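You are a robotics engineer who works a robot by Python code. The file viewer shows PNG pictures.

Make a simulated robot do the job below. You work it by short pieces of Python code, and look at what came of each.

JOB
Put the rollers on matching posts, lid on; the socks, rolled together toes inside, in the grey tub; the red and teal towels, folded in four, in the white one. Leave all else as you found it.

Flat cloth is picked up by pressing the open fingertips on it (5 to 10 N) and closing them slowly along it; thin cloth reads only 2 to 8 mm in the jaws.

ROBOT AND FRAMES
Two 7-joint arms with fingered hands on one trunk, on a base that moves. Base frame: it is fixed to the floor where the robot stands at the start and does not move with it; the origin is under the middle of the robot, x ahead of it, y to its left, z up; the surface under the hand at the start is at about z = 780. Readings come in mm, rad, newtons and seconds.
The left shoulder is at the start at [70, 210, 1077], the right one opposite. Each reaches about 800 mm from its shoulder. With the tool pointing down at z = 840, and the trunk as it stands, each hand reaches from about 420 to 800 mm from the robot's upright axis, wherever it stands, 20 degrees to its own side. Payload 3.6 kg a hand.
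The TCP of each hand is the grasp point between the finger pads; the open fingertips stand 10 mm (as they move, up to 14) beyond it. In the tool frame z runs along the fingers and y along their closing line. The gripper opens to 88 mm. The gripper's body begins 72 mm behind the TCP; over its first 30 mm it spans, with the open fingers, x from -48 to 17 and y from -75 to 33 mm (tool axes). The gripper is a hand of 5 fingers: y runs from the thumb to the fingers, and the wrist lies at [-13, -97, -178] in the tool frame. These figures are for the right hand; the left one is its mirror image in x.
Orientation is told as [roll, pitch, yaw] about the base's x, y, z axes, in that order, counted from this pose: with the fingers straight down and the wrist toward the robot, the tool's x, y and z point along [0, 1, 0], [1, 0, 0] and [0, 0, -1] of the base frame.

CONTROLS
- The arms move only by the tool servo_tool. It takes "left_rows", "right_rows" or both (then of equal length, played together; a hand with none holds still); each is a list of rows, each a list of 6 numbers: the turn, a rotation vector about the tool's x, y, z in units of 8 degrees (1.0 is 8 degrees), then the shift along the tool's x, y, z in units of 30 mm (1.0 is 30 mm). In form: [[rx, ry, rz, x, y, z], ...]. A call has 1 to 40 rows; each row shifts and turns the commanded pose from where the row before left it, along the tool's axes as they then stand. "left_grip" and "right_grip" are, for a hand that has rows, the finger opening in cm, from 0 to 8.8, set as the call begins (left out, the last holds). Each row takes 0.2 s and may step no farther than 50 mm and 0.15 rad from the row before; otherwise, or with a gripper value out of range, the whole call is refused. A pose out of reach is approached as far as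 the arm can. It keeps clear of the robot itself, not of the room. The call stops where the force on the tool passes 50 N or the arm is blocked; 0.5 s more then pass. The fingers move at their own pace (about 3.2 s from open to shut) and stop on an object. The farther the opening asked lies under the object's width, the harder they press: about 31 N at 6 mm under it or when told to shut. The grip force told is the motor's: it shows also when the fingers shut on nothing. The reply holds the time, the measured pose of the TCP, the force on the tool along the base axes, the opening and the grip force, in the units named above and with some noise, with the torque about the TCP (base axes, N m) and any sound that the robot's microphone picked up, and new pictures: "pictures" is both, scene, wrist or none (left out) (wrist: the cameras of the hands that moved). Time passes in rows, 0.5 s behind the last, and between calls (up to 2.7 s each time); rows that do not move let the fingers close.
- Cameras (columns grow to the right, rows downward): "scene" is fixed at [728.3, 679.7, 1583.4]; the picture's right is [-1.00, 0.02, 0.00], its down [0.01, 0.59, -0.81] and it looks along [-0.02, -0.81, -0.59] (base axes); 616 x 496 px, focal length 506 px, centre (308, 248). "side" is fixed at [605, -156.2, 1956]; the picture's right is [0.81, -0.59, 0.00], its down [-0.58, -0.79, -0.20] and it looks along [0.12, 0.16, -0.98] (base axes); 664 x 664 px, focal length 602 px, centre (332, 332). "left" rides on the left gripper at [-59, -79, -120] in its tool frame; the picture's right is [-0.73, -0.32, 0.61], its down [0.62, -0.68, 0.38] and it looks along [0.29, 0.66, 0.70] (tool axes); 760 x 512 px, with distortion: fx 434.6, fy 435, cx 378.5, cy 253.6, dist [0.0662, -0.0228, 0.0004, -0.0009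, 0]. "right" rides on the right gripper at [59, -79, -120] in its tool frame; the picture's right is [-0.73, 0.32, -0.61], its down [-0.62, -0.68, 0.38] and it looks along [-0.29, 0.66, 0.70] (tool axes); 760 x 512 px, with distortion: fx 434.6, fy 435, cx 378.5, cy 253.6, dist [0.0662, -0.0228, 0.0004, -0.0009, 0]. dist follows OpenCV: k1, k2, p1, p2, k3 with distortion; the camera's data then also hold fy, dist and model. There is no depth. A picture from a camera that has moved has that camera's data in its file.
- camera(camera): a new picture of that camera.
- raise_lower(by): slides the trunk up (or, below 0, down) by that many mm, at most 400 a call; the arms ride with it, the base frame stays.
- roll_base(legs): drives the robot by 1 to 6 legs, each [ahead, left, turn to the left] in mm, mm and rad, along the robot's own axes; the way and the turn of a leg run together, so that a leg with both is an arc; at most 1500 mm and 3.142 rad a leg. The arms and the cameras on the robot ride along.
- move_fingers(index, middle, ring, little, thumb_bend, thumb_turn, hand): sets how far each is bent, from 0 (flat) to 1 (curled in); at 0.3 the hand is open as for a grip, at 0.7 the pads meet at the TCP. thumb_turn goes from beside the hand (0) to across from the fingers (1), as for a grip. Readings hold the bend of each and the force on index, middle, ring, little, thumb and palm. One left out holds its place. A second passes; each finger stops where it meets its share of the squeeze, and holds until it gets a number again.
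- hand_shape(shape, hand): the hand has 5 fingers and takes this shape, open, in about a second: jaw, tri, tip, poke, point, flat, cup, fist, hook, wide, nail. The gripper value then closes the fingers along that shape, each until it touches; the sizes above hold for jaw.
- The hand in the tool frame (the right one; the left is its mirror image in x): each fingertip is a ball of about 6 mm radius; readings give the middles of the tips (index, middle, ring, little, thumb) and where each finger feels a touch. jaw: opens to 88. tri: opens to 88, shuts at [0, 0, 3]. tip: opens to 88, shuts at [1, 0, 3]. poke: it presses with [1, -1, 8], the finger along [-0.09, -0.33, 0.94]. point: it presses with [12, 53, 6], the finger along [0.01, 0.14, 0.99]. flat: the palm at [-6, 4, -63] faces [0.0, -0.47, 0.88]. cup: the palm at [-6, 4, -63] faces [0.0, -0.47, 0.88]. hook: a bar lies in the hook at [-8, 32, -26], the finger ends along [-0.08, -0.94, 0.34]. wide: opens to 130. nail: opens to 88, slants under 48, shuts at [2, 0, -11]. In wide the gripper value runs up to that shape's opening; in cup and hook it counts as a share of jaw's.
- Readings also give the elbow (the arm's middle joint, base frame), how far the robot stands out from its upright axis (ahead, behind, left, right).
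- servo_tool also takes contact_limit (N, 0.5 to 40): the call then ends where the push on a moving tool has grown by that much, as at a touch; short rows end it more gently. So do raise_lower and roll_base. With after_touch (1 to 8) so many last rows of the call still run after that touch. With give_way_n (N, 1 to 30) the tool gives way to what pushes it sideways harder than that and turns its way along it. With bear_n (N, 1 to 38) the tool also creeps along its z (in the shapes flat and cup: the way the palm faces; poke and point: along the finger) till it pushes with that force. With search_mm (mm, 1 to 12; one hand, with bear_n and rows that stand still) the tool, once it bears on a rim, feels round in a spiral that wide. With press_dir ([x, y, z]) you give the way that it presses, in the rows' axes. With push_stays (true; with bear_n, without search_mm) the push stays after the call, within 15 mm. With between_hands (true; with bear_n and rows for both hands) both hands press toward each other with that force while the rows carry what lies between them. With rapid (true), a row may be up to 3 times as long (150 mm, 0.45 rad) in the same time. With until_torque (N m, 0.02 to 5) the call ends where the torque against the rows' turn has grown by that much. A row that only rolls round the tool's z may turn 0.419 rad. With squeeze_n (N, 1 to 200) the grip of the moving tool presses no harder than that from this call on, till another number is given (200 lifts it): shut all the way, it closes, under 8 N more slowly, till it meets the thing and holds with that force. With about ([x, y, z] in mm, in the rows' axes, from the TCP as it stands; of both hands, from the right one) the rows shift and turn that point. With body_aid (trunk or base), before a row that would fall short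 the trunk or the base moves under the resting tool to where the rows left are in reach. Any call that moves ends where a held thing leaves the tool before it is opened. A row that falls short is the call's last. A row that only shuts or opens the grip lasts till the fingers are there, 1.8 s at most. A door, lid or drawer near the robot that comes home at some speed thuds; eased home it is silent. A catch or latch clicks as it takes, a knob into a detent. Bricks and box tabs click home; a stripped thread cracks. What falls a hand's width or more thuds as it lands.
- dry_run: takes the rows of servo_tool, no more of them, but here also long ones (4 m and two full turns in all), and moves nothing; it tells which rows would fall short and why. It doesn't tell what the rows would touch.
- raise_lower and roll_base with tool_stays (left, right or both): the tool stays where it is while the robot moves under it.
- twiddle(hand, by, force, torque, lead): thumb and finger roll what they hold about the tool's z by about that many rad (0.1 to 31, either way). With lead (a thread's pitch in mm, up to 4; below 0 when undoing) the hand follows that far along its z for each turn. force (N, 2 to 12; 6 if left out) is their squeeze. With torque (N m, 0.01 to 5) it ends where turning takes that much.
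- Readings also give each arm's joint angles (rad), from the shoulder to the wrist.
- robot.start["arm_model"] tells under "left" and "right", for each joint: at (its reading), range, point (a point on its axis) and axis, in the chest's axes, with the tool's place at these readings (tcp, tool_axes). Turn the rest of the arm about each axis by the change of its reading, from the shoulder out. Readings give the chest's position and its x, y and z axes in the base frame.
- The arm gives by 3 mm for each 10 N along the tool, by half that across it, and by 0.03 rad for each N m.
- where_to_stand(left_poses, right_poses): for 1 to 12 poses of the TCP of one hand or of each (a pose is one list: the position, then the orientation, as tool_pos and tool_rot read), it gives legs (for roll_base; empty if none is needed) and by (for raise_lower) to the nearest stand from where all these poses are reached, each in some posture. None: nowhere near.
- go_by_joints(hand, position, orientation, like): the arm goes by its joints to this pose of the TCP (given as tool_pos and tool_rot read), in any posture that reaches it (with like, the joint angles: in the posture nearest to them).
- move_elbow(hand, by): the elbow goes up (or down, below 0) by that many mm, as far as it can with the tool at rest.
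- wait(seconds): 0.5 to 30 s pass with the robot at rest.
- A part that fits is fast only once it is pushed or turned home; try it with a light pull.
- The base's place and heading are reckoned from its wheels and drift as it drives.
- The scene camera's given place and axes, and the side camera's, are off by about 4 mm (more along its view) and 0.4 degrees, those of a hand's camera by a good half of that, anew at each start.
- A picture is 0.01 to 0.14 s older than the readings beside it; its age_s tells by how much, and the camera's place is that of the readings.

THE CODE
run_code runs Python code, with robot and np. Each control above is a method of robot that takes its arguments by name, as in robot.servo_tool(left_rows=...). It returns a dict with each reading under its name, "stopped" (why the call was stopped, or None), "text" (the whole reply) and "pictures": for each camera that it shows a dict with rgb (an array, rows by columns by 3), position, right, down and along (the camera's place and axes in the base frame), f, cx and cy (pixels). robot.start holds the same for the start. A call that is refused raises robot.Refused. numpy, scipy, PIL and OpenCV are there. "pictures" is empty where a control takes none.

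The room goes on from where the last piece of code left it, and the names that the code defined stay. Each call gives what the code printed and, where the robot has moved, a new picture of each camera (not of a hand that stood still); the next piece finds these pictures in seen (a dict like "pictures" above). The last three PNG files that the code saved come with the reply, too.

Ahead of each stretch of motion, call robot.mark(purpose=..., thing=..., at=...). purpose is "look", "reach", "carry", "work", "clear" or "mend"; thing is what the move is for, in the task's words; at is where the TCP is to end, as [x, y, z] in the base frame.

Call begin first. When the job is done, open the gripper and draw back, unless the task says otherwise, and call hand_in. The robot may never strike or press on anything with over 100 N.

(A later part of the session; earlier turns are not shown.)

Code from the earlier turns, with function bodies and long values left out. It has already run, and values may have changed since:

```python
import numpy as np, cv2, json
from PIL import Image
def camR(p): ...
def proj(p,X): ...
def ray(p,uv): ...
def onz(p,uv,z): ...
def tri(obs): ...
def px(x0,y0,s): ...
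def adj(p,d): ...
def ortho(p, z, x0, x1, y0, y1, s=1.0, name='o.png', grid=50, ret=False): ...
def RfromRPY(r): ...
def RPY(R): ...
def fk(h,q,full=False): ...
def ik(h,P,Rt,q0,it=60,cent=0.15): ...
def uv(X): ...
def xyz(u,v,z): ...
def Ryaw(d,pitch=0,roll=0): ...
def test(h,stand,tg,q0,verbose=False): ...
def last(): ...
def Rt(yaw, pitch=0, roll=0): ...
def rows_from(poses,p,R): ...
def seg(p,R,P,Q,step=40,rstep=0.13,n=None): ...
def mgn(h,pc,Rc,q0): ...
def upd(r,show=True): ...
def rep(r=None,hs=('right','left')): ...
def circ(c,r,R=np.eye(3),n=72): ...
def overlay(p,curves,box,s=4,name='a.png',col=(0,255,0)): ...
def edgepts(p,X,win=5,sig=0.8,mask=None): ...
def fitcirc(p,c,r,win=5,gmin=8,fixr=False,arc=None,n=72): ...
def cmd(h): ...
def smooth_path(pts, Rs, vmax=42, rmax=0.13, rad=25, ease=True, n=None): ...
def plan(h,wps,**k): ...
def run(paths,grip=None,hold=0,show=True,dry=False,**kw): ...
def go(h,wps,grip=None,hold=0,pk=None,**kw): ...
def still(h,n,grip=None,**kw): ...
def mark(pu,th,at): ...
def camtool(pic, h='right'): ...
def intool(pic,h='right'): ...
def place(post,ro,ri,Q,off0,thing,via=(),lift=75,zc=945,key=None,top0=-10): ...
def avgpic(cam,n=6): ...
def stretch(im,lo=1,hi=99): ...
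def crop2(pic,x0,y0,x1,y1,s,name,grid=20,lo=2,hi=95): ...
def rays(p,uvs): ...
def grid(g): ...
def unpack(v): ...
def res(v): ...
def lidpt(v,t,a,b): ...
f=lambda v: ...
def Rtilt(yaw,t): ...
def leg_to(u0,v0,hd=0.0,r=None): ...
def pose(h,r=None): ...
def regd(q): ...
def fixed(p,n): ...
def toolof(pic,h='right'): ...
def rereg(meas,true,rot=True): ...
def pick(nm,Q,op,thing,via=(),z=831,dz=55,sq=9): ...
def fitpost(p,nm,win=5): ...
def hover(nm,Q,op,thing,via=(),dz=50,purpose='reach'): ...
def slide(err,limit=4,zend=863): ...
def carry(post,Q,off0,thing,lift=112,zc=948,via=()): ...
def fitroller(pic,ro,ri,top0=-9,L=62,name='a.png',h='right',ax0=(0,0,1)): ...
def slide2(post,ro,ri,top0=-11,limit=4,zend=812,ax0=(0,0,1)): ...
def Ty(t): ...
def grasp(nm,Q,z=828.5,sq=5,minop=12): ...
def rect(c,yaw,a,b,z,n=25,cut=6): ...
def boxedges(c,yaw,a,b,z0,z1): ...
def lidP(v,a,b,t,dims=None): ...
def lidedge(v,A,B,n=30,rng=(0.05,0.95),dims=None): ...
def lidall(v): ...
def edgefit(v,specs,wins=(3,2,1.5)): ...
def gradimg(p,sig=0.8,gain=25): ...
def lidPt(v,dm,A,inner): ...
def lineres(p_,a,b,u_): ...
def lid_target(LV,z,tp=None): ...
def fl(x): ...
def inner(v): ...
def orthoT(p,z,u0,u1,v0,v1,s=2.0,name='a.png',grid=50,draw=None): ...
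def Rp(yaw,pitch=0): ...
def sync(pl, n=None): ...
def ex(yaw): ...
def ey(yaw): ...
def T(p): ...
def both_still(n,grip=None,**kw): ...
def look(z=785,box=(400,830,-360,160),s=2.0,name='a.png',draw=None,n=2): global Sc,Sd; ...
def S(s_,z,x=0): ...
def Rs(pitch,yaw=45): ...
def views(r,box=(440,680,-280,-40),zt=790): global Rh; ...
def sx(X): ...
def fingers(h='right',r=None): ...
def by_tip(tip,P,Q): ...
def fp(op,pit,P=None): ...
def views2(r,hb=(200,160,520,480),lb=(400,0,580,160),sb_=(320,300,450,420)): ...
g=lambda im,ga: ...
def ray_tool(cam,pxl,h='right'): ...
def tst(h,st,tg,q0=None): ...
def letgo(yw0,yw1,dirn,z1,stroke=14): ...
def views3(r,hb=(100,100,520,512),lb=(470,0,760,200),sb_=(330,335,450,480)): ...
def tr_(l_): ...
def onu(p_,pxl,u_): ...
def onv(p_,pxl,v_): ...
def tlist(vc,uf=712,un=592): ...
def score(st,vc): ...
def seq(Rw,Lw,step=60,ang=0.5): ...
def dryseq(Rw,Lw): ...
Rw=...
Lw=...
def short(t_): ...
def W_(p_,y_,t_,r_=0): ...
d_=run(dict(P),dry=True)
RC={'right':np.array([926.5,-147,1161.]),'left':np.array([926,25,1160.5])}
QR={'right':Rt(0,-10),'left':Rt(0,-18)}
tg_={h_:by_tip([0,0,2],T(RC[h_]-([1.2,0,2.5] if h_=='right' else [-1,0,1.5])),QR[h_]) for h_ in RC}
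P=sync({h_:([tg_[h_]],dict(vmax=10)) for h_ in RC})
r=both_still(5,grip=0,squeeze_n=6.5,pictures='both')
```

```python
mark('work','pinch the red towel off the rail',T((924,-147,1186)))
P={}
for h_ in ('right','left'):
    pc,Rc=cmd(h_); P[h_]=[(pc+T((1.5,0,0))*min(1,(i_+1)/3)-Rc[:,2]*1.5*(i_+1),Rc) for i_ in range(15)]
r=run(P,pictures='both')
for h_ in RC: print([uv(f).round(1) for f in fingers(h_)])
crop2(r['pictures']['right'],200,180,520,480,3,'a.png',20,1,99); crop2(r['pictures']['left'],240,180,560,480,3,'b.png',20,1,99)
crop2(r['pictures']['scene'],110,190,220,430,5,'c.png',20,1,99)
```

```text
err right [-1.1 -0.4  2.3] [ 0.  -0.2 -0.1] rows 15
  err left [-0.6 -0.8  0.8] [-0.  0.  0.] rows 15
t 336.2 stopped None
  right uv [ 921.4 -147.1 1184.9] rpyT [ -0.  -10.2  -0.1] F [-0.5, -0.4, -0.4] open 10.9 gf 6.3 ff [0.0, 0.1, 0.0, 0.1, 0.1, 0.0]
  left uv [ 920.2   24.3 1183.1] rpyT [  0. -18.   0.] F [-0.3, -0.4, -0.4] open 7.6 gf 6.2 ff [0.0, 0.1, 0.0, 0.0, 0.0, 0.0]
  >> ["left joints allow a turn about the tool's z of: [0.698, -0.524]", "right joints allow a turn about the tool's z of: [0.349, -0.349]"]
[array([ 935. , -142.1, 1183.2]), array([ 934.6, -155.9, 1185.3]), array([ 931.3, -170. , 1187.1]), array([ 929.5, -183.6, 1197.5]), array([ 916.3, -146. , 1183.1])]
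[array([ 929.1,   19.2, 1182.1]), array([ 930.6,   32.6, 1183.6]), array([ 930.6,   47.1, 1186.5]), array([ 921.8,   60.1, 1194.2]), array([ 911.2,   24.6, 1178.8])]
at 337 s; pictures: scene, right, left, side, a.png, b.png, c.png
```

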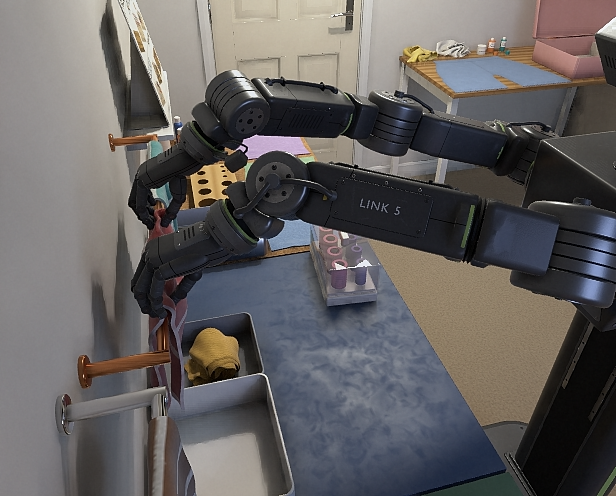

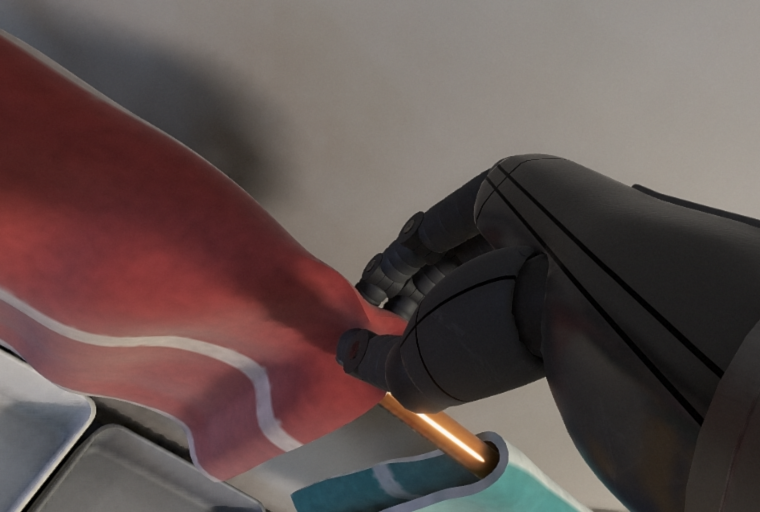

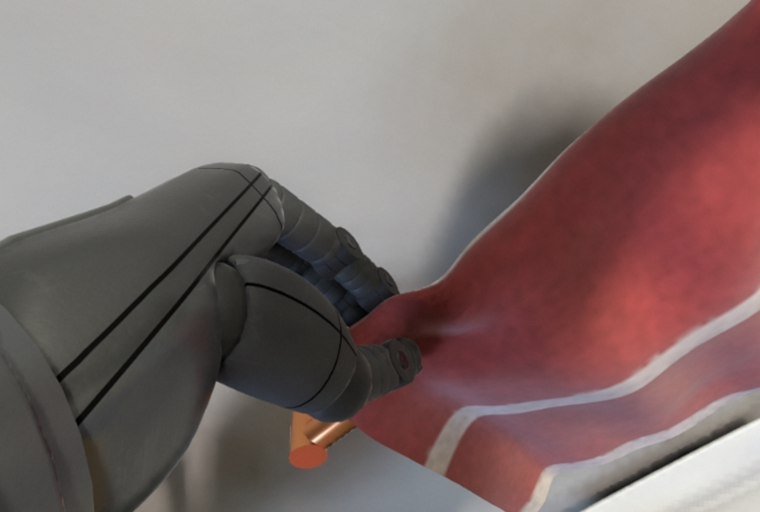

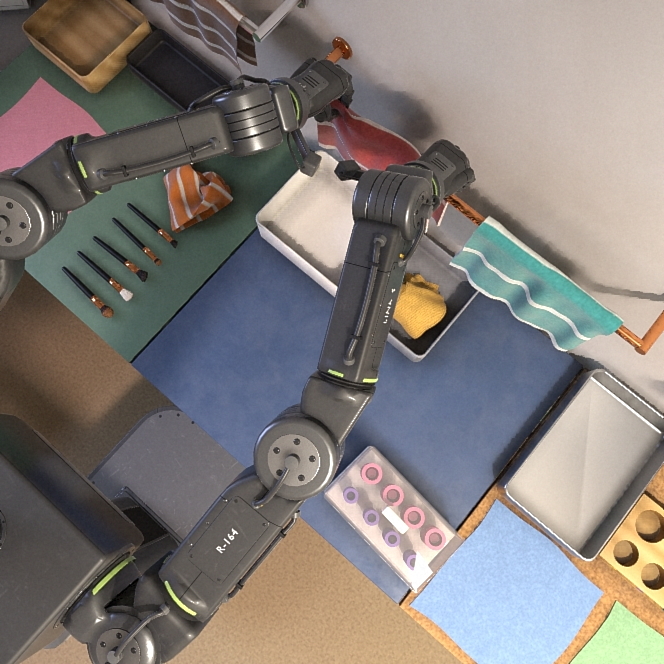

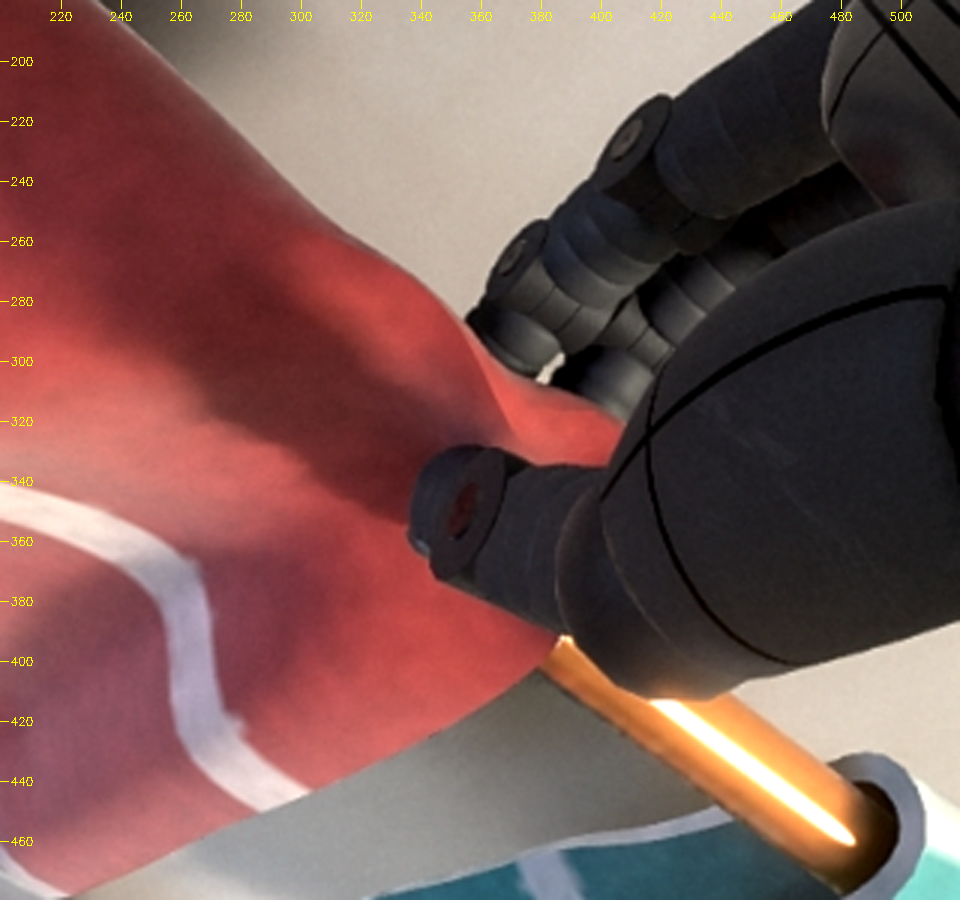

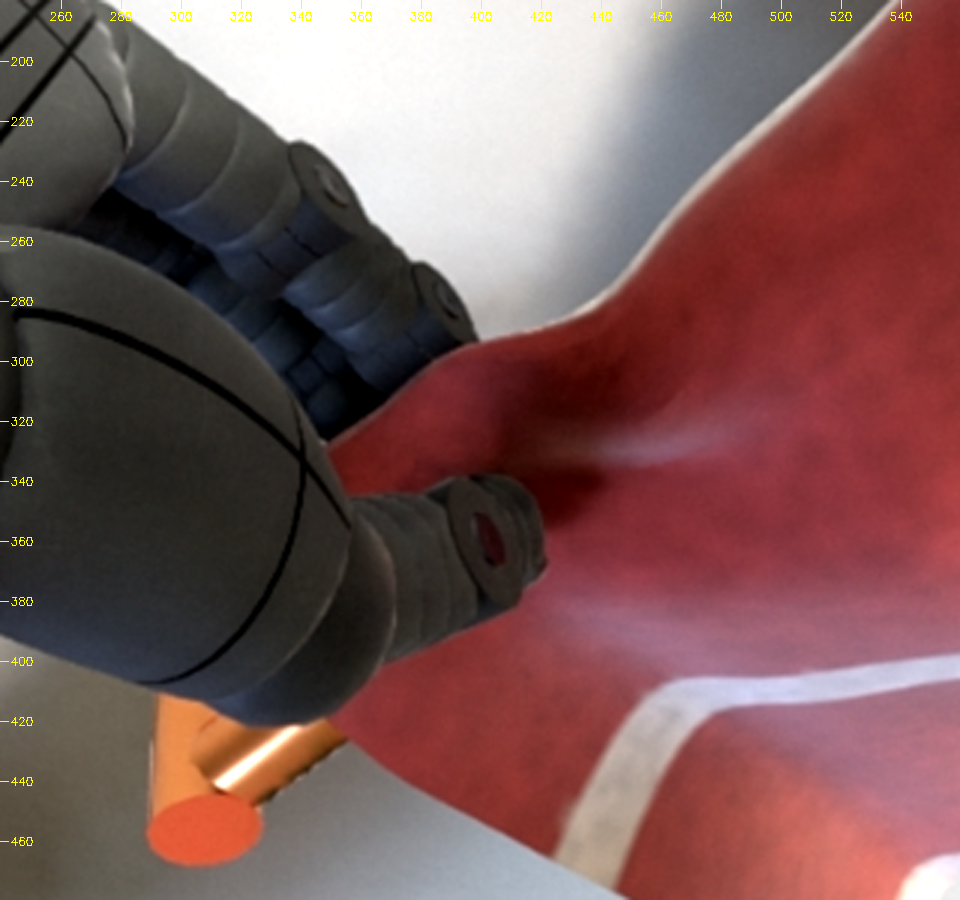

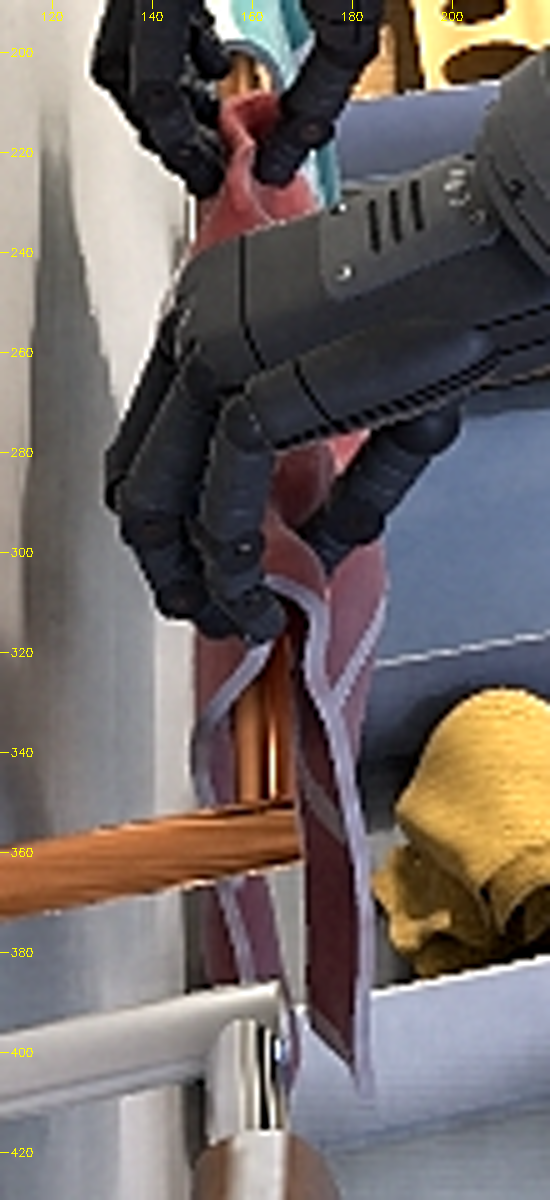

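```python
def pair(wps,vR,vL,**k):
    # the same path for both hands: (u, dv, z, toe-in, pitchR, pitchL)
    return sync({'right':([W_((u_,vR+dv,z_),y_,a_) for u_,dv,z_,y_,a_,b_ in wps],k),'left':([W_((u_,vL+dv,z_),-y_,b_) for u_,dv,z_,y_,a_,b_ in wps],k)})
P=pair([(900,0,1262,0,-18,-20),(815,0,1292,0,-20,-20),(745,0,1150,0,-14,-14),(742,0,985,0,-10,-10)],-147,25,vmax=22,rmax=0.1,rad=45)
d_=run(dict(P),dry=True); print(len(P['left']),short(d_))
if d_.startswith('every'):
    mark('carry','the red towel, folded in half, to the table',T((742,-147,985)))
    r=run(P,squeeze_n=7.5,pictures='both')
    crop2(r['pictures']['scene'],200,200,380,460,4.5,'c.png',20,1,99)
```

```text
23 every row is in reach
  err right [ 0.2 -0.3  0.9] [ 0.5 -0.3 -0.1] rows 23
  err left [-0.1 -1.1  0.5] [-0.1 -0.1  0.1] rows 23
t 342.7 stopped None
  right uv [ 742.2 -147.4  985.9] rpyT [  0.4 -10.4  -0.1] F [-0.8, 0.0, 0.3] open 9.6 gf 7.6 ff [0.0, 0.0, 0.1, 0.1, 0.1, 0.0]
  left uv [741.6  23.9 985.5] rpyT [ -0.1 -10.    0.1] F [-0.3, 0.2, -0.3] open 5.0 gf 7.7 ff [0.0, 0.0, 0.0, 0.0, 0.0, 0.1]
  >> ["left joints allow a turn about the tool's z of: [0.698, -1.571]", "right joints allow a turn about the tool's z of: [1.571, -0.698]"]
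at 343 s; pictures: scene, right, left, side, c.png
```

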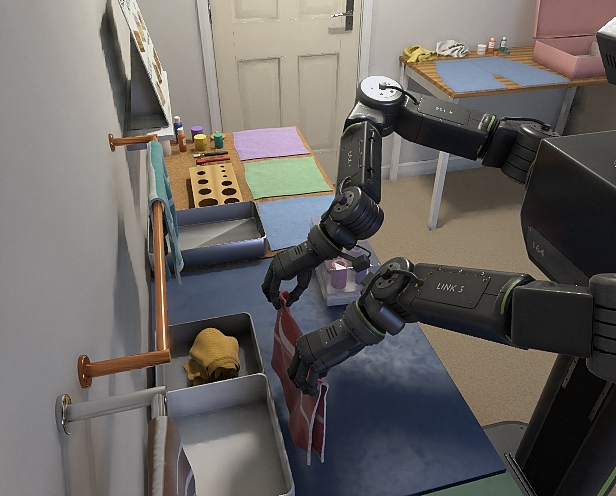

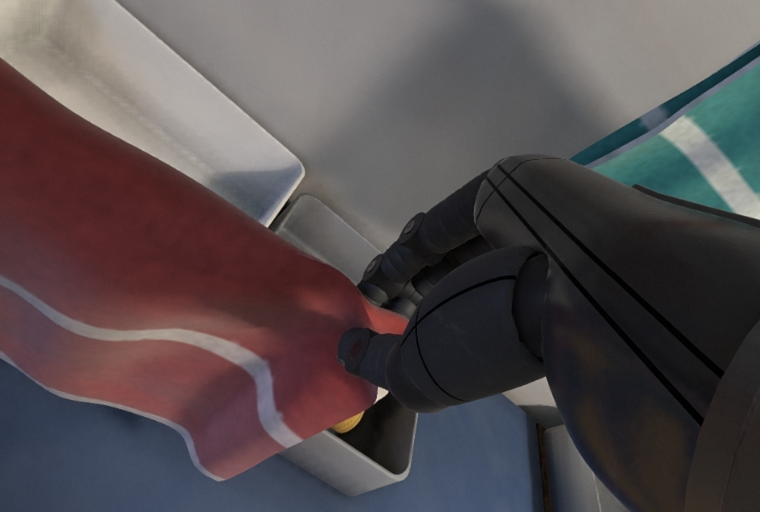

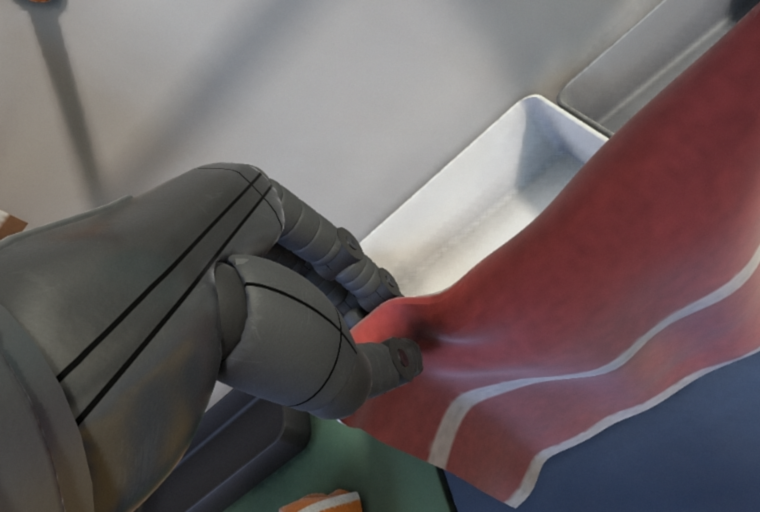

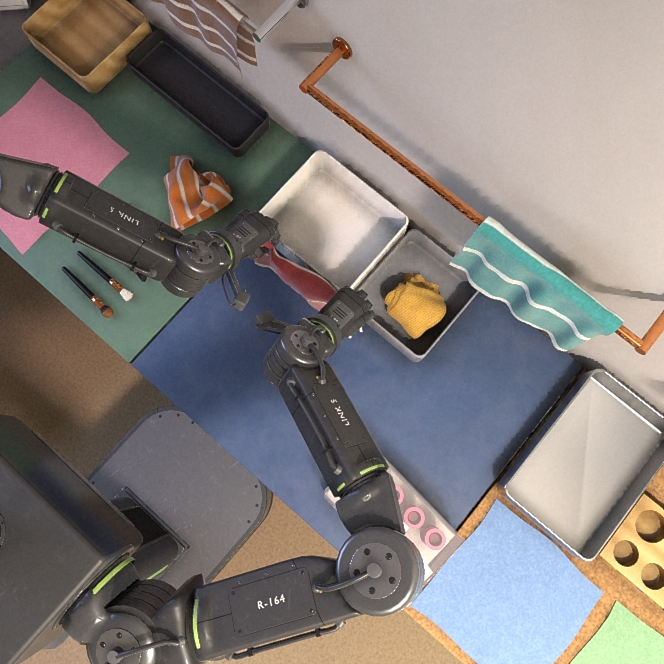

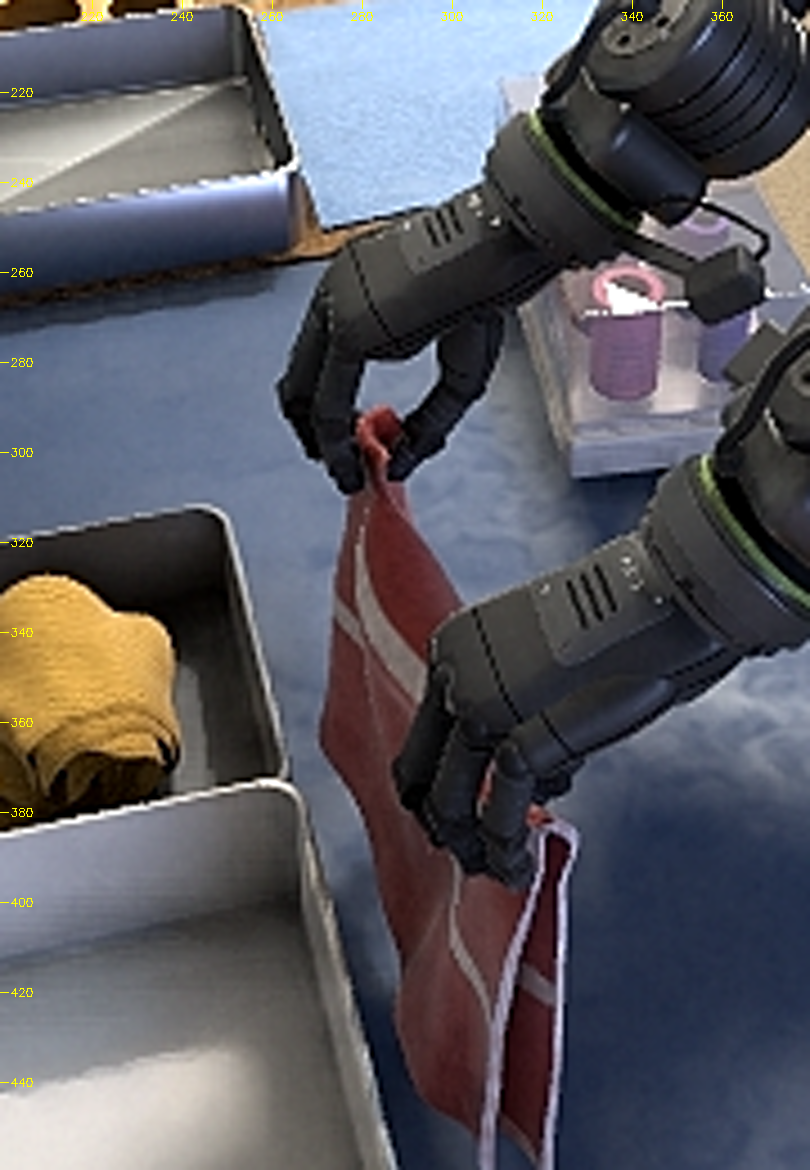

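```python
P=pair([(752,0,950,0,-12,-12),(706,0,926,2,-14,-14),(648,0,872,6,-15,-15),(604,0,822,10,-14,-14),(586,0,803,12,-13,-13)],-148,26,vmax=13,rmax=0.1,rad=15)
d_=run(dict(P),dry=True); print(len(P['left']),short(d_))
if d_.startswith('every'):
    mark('carry','lay the red towel, folded in half, on the table',T((586,-148,803)))
    r=run(P,pictures='both')
    _=look(785,(480,830,-260,140),2.5,'a.png',n=3)
    crop2(r['pictures']['scene'],270,310,440,470,6,'c.png',20,1,99)
```

```text
21 every row is in reach
  err right [0.7 0.2 0.4] [ 0.4 -0.2  0. ] rows 21
  err left [-0.7 -0.3  1.4] [-0.   0.1 -0.1] rows 21
t 349.3 stopped None
  right uv [ 586.8 -147.9  803.4] rpyT [  0.3 -13.4  12. ] F [-0.5, 0.2, 0.8] open 9.6 gf 7.2 ff [0.0, 0.1, 0.0, 0.0, 0.0, 0.0]
  left uv [585.2  25.8 804.4] rpyT [  0.  -12.9 -12.1] F [-0.1, -0.4, 0.3] open 5.0 gf 7.4 ff [0.0, 0.0, 0.1, 0.0, 0.0, 0.0]
  >> ["left joints allow a turn about the tool's z of: [6.109, -0.698]", "right joints allow a turn about the tool's z of: [0.175, -5.236]"]
at 349 s; pictures: scene, right, left, side, a.png, c.png
```

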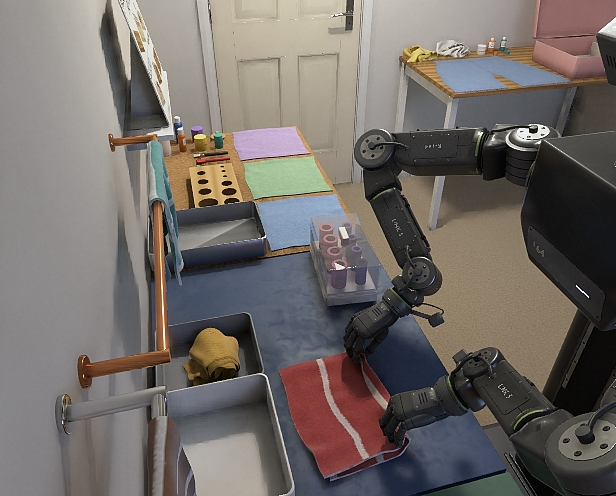

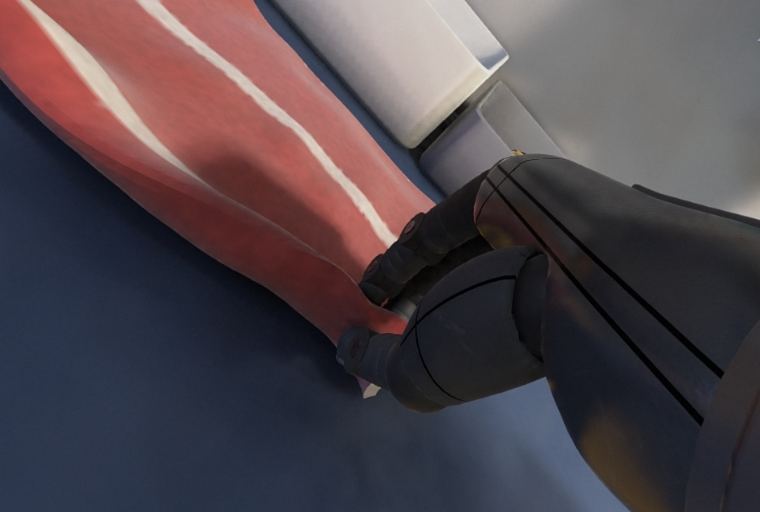

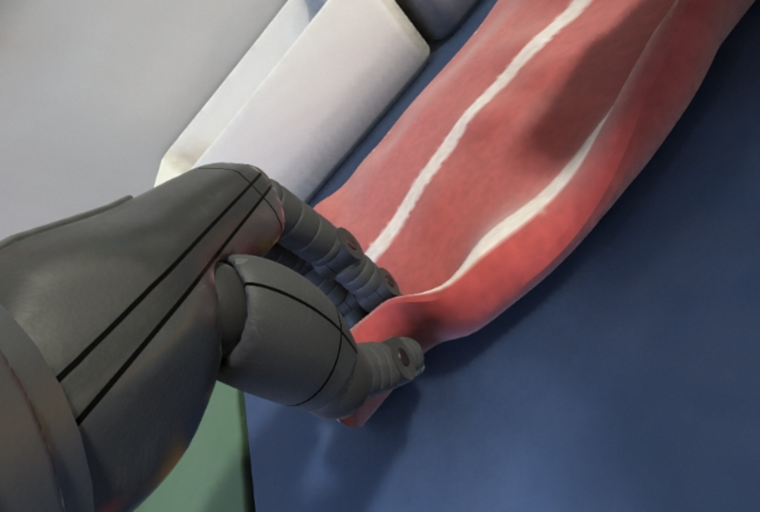

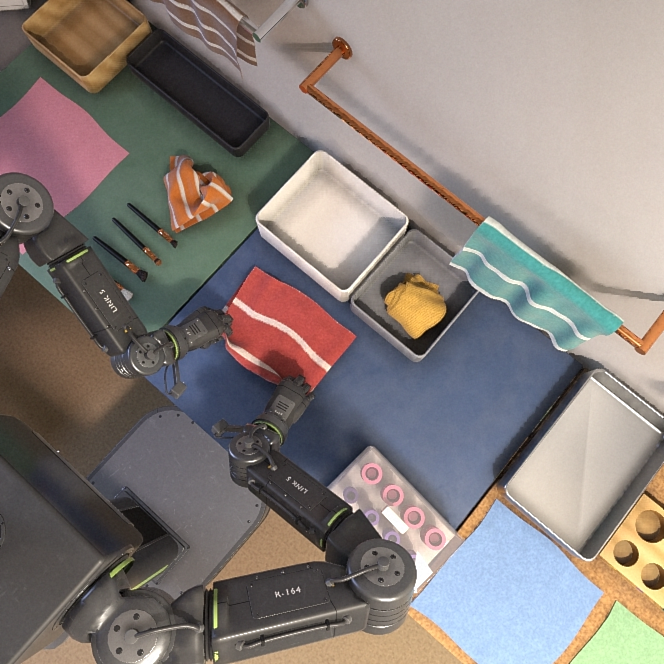

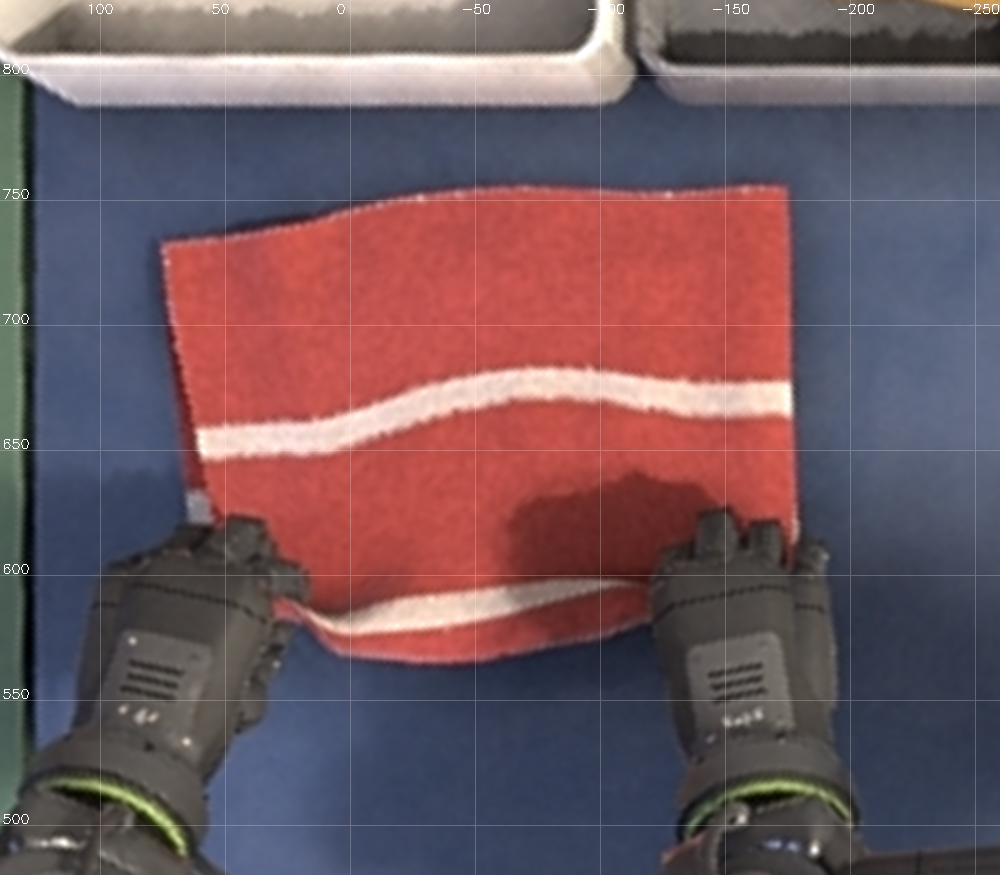

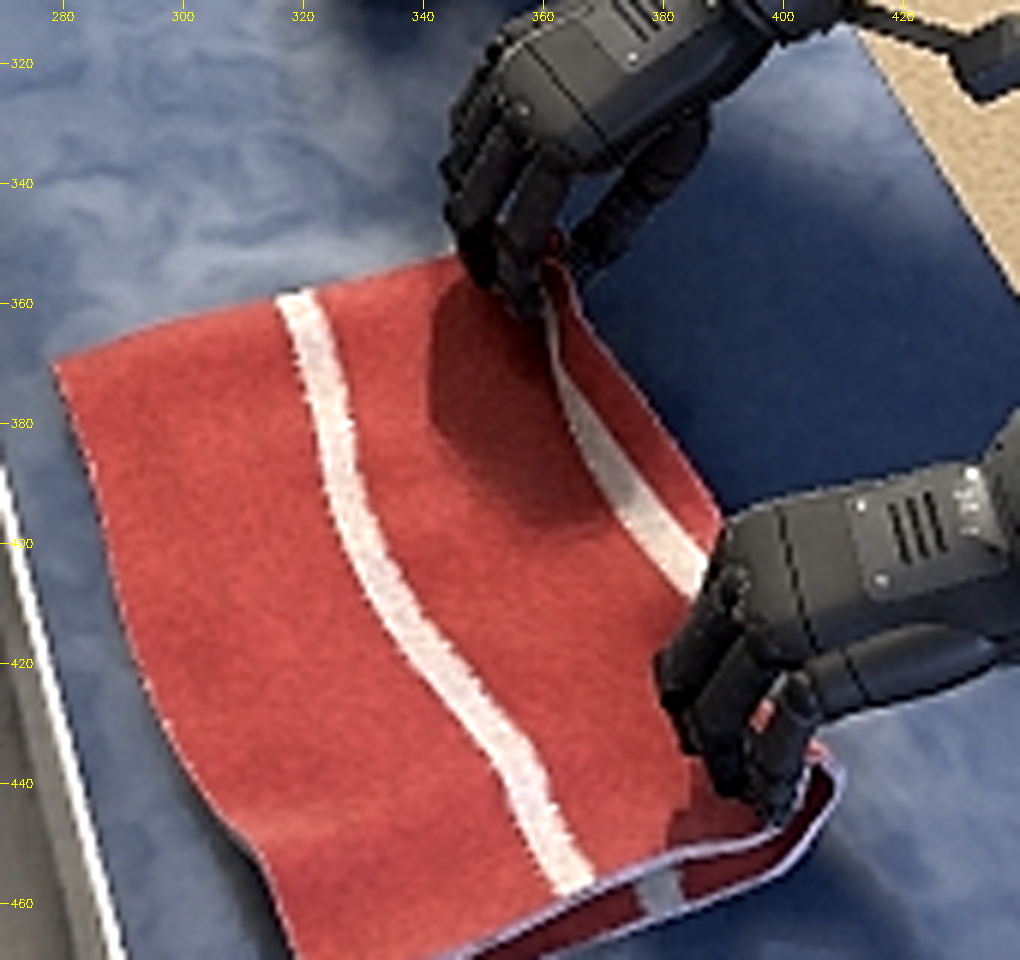

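```python
mark('work','even out the red towel\'s two layers',T((585,-148,806)))
P=pair([(585,0,812,10,-8,-8),(586,0,824,8,2,2),(588,0,824,6,10,10)],-146,24,vmax=3.5,rmax=0.07,rad=3)
print(len(P['left']))
r=run(P,grip=38,pictures='both')
for h_ in RC: print([uv(f).round(1) for f in fingers(h_)])
_=look(785,(480,830,-260,140),2.5,'a.png',n=3)
crop2(r['pictures']['scene'],270,320,440,496,6,'c.png',20,1,99)
```

```text
10
  err right [0.9 0.9 0.4] [ 0.5 -0.2 -0. ] rows 10
  err left [-0.5 -0.9  0.9] [ 0.1 -0.1 -0.1] rows 10
t 351.8 stopped None
  right uv [ 589.1 -145.3  824.4] rpyT [0.4 9.6 6. ] F [-0.4, 0.1, -0.2] open 37.6 gf 0.1 ff [0.0, 0.0, 0.1, 0.1, 0.0, 0.0]
  left uv [587.3  23.2 824.9] rpyT [ 0.1  9.9 -6. ] F [-1.2, 0.2, 0.0] open 36.3 gf 0.1 ff [0.0, 0.0, 0.0, 0.1, 0.0, 0.0]
  >> ["left joints allow a turn about the tool's z of: [0.873, -1.92]", "right joints allow a turn about the tool's z of: [2.094, -0.873]"]
[array([ 612.6, -138.1,  817.8]), array([ 613.2, -150.8,  817.6]), array([ 615.7, -165.7,  820.2]), array([ 620.6, -178.3,  829.9]), array([ 562.9, -148.3,  825.9])]
[array([610.6,  15.4, 816.8]), array([612.1,  29. , 817.5]), array([613.9,  43. , 820. ]), array([619.4,  55.7, 831.2]), array([561.2,  25.5, 825.6])]
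at 352 s; pictures: scene, right, left, side, a.png, c.png
```

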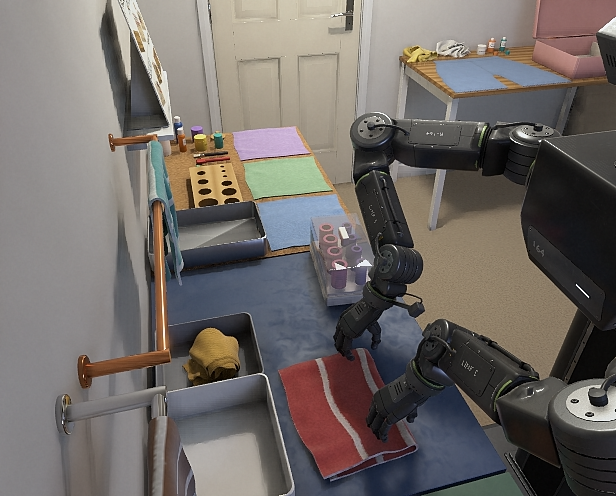

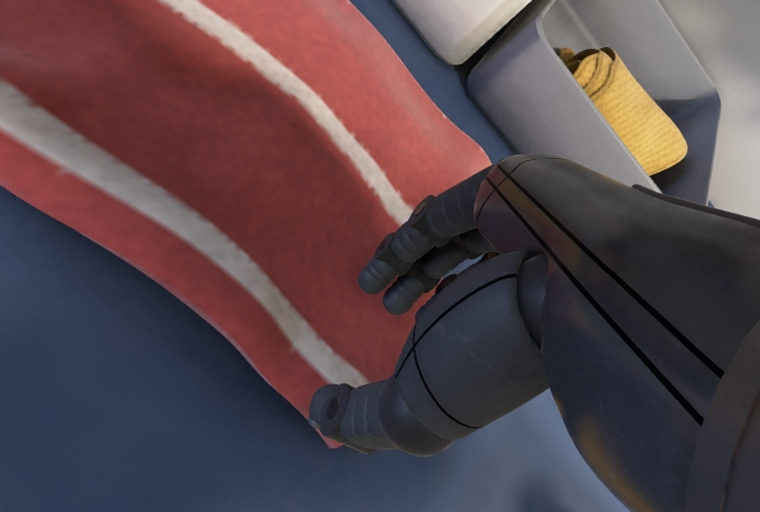

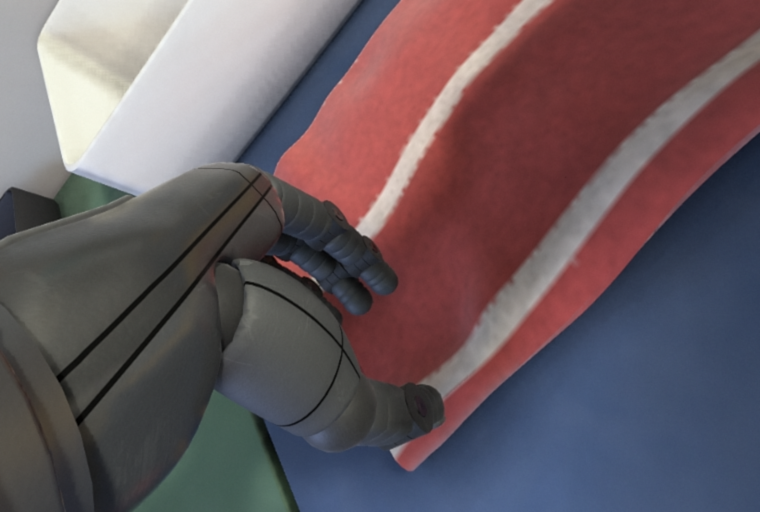

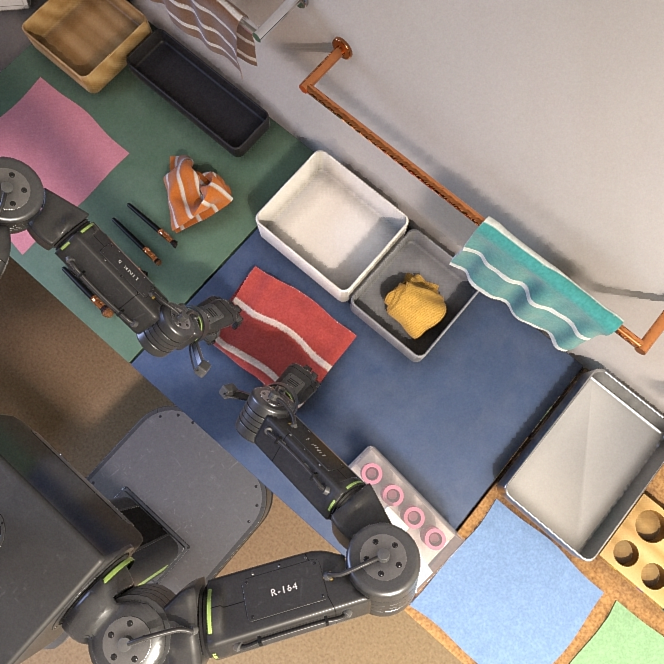

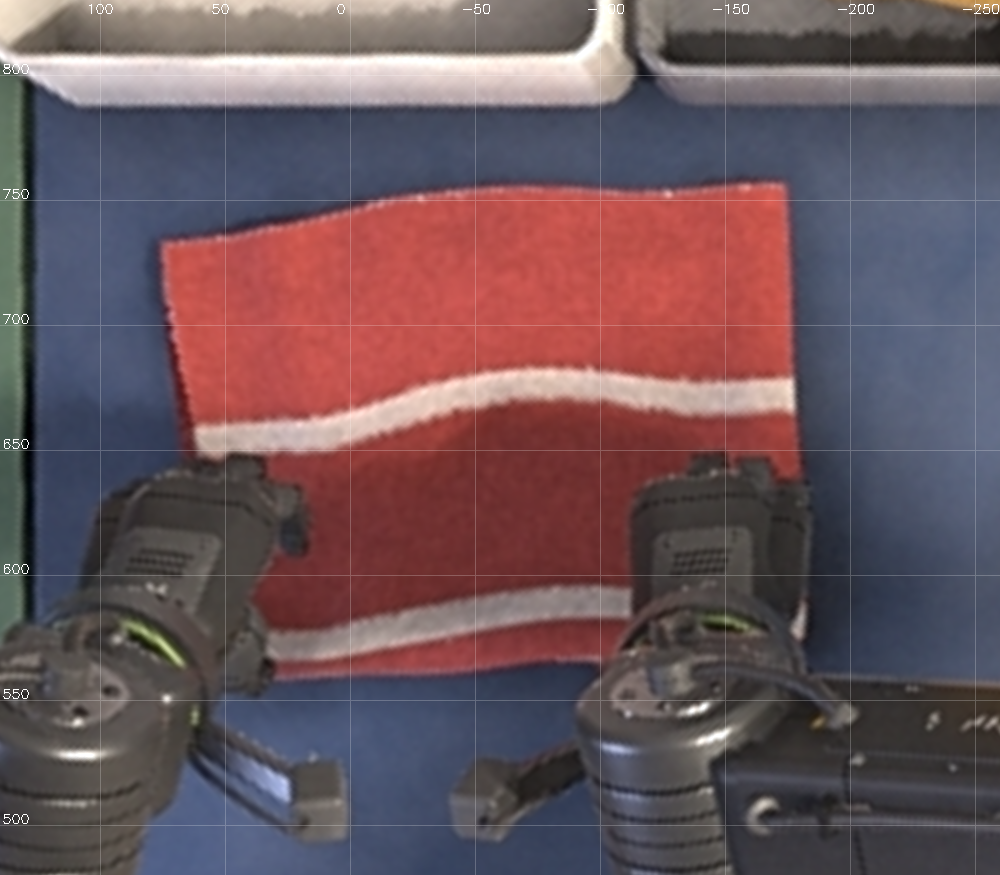

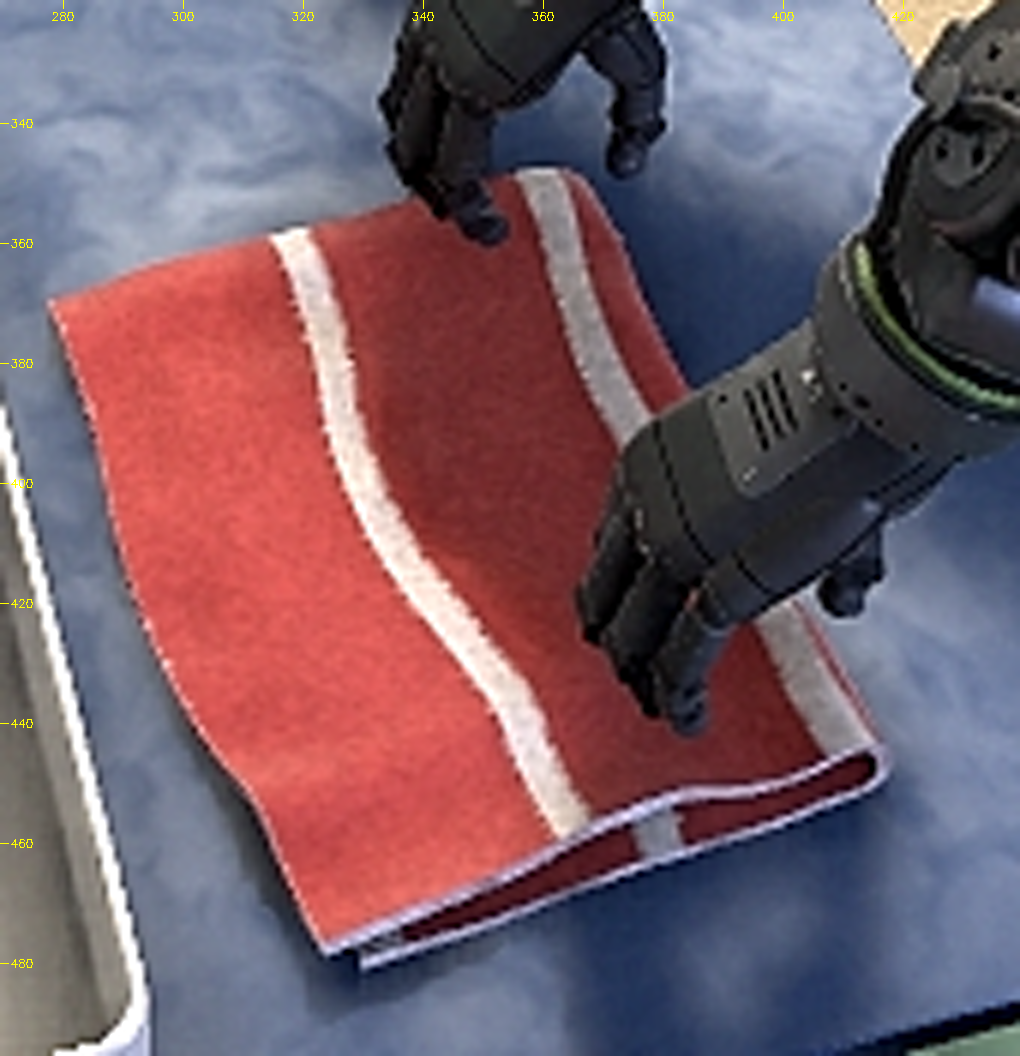

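```python
Rh=fixed(avgpic('right',3),'right'); Lf=fixed(avgpic('left',3),'left'); Sc=fixed(avgpic('scene',8),'scene')
_=orthoT(Rh,787,520,780,-220,-20,3.5,'a.png',grid=20)
_=orthoT(Lf,787,520,780,-90,110,3.5,'b.png',grid=20)
_=orthoT(Sc,783,520,780,-220,110,3.2,'c.png',grid=20)
for p_ in [(330,480),(323,478),(376,462),(383,460.5),(417,447),(278,370),(367,349)]: print(p_,[uv(onz(Sc,p_,z_))[:2].round().tolist() for z_ in (781,786,792)])
```

```text
(330, 480) [[720.0, 73.0], [721.0, 76.0], [722.0, 79.0]]
(323, 478) [[730.0, 67.0], [731.0, 70.0], [732.0, 73.0]]
(376, 462) [[634.0, 63.0], [636.0, 65.0], [638.0, 69.0]]
(383, 460.5) [[622.0, 63.0], [623.0, 66.0], [625.0, 69.0]]
(417, 447) [[555.0, 54.0], [557.0, 57.0], [559.0, 60.0]]
(278, 370) [[755.0, -175.0], [756.0, -171.0], [757.0, -166.0]]
(367, 349) [[562.0, -183.0], [563.0, -178.0], [566.0, -173.0]]
at 352 s; pictures: a.png, b.png, c.png
```

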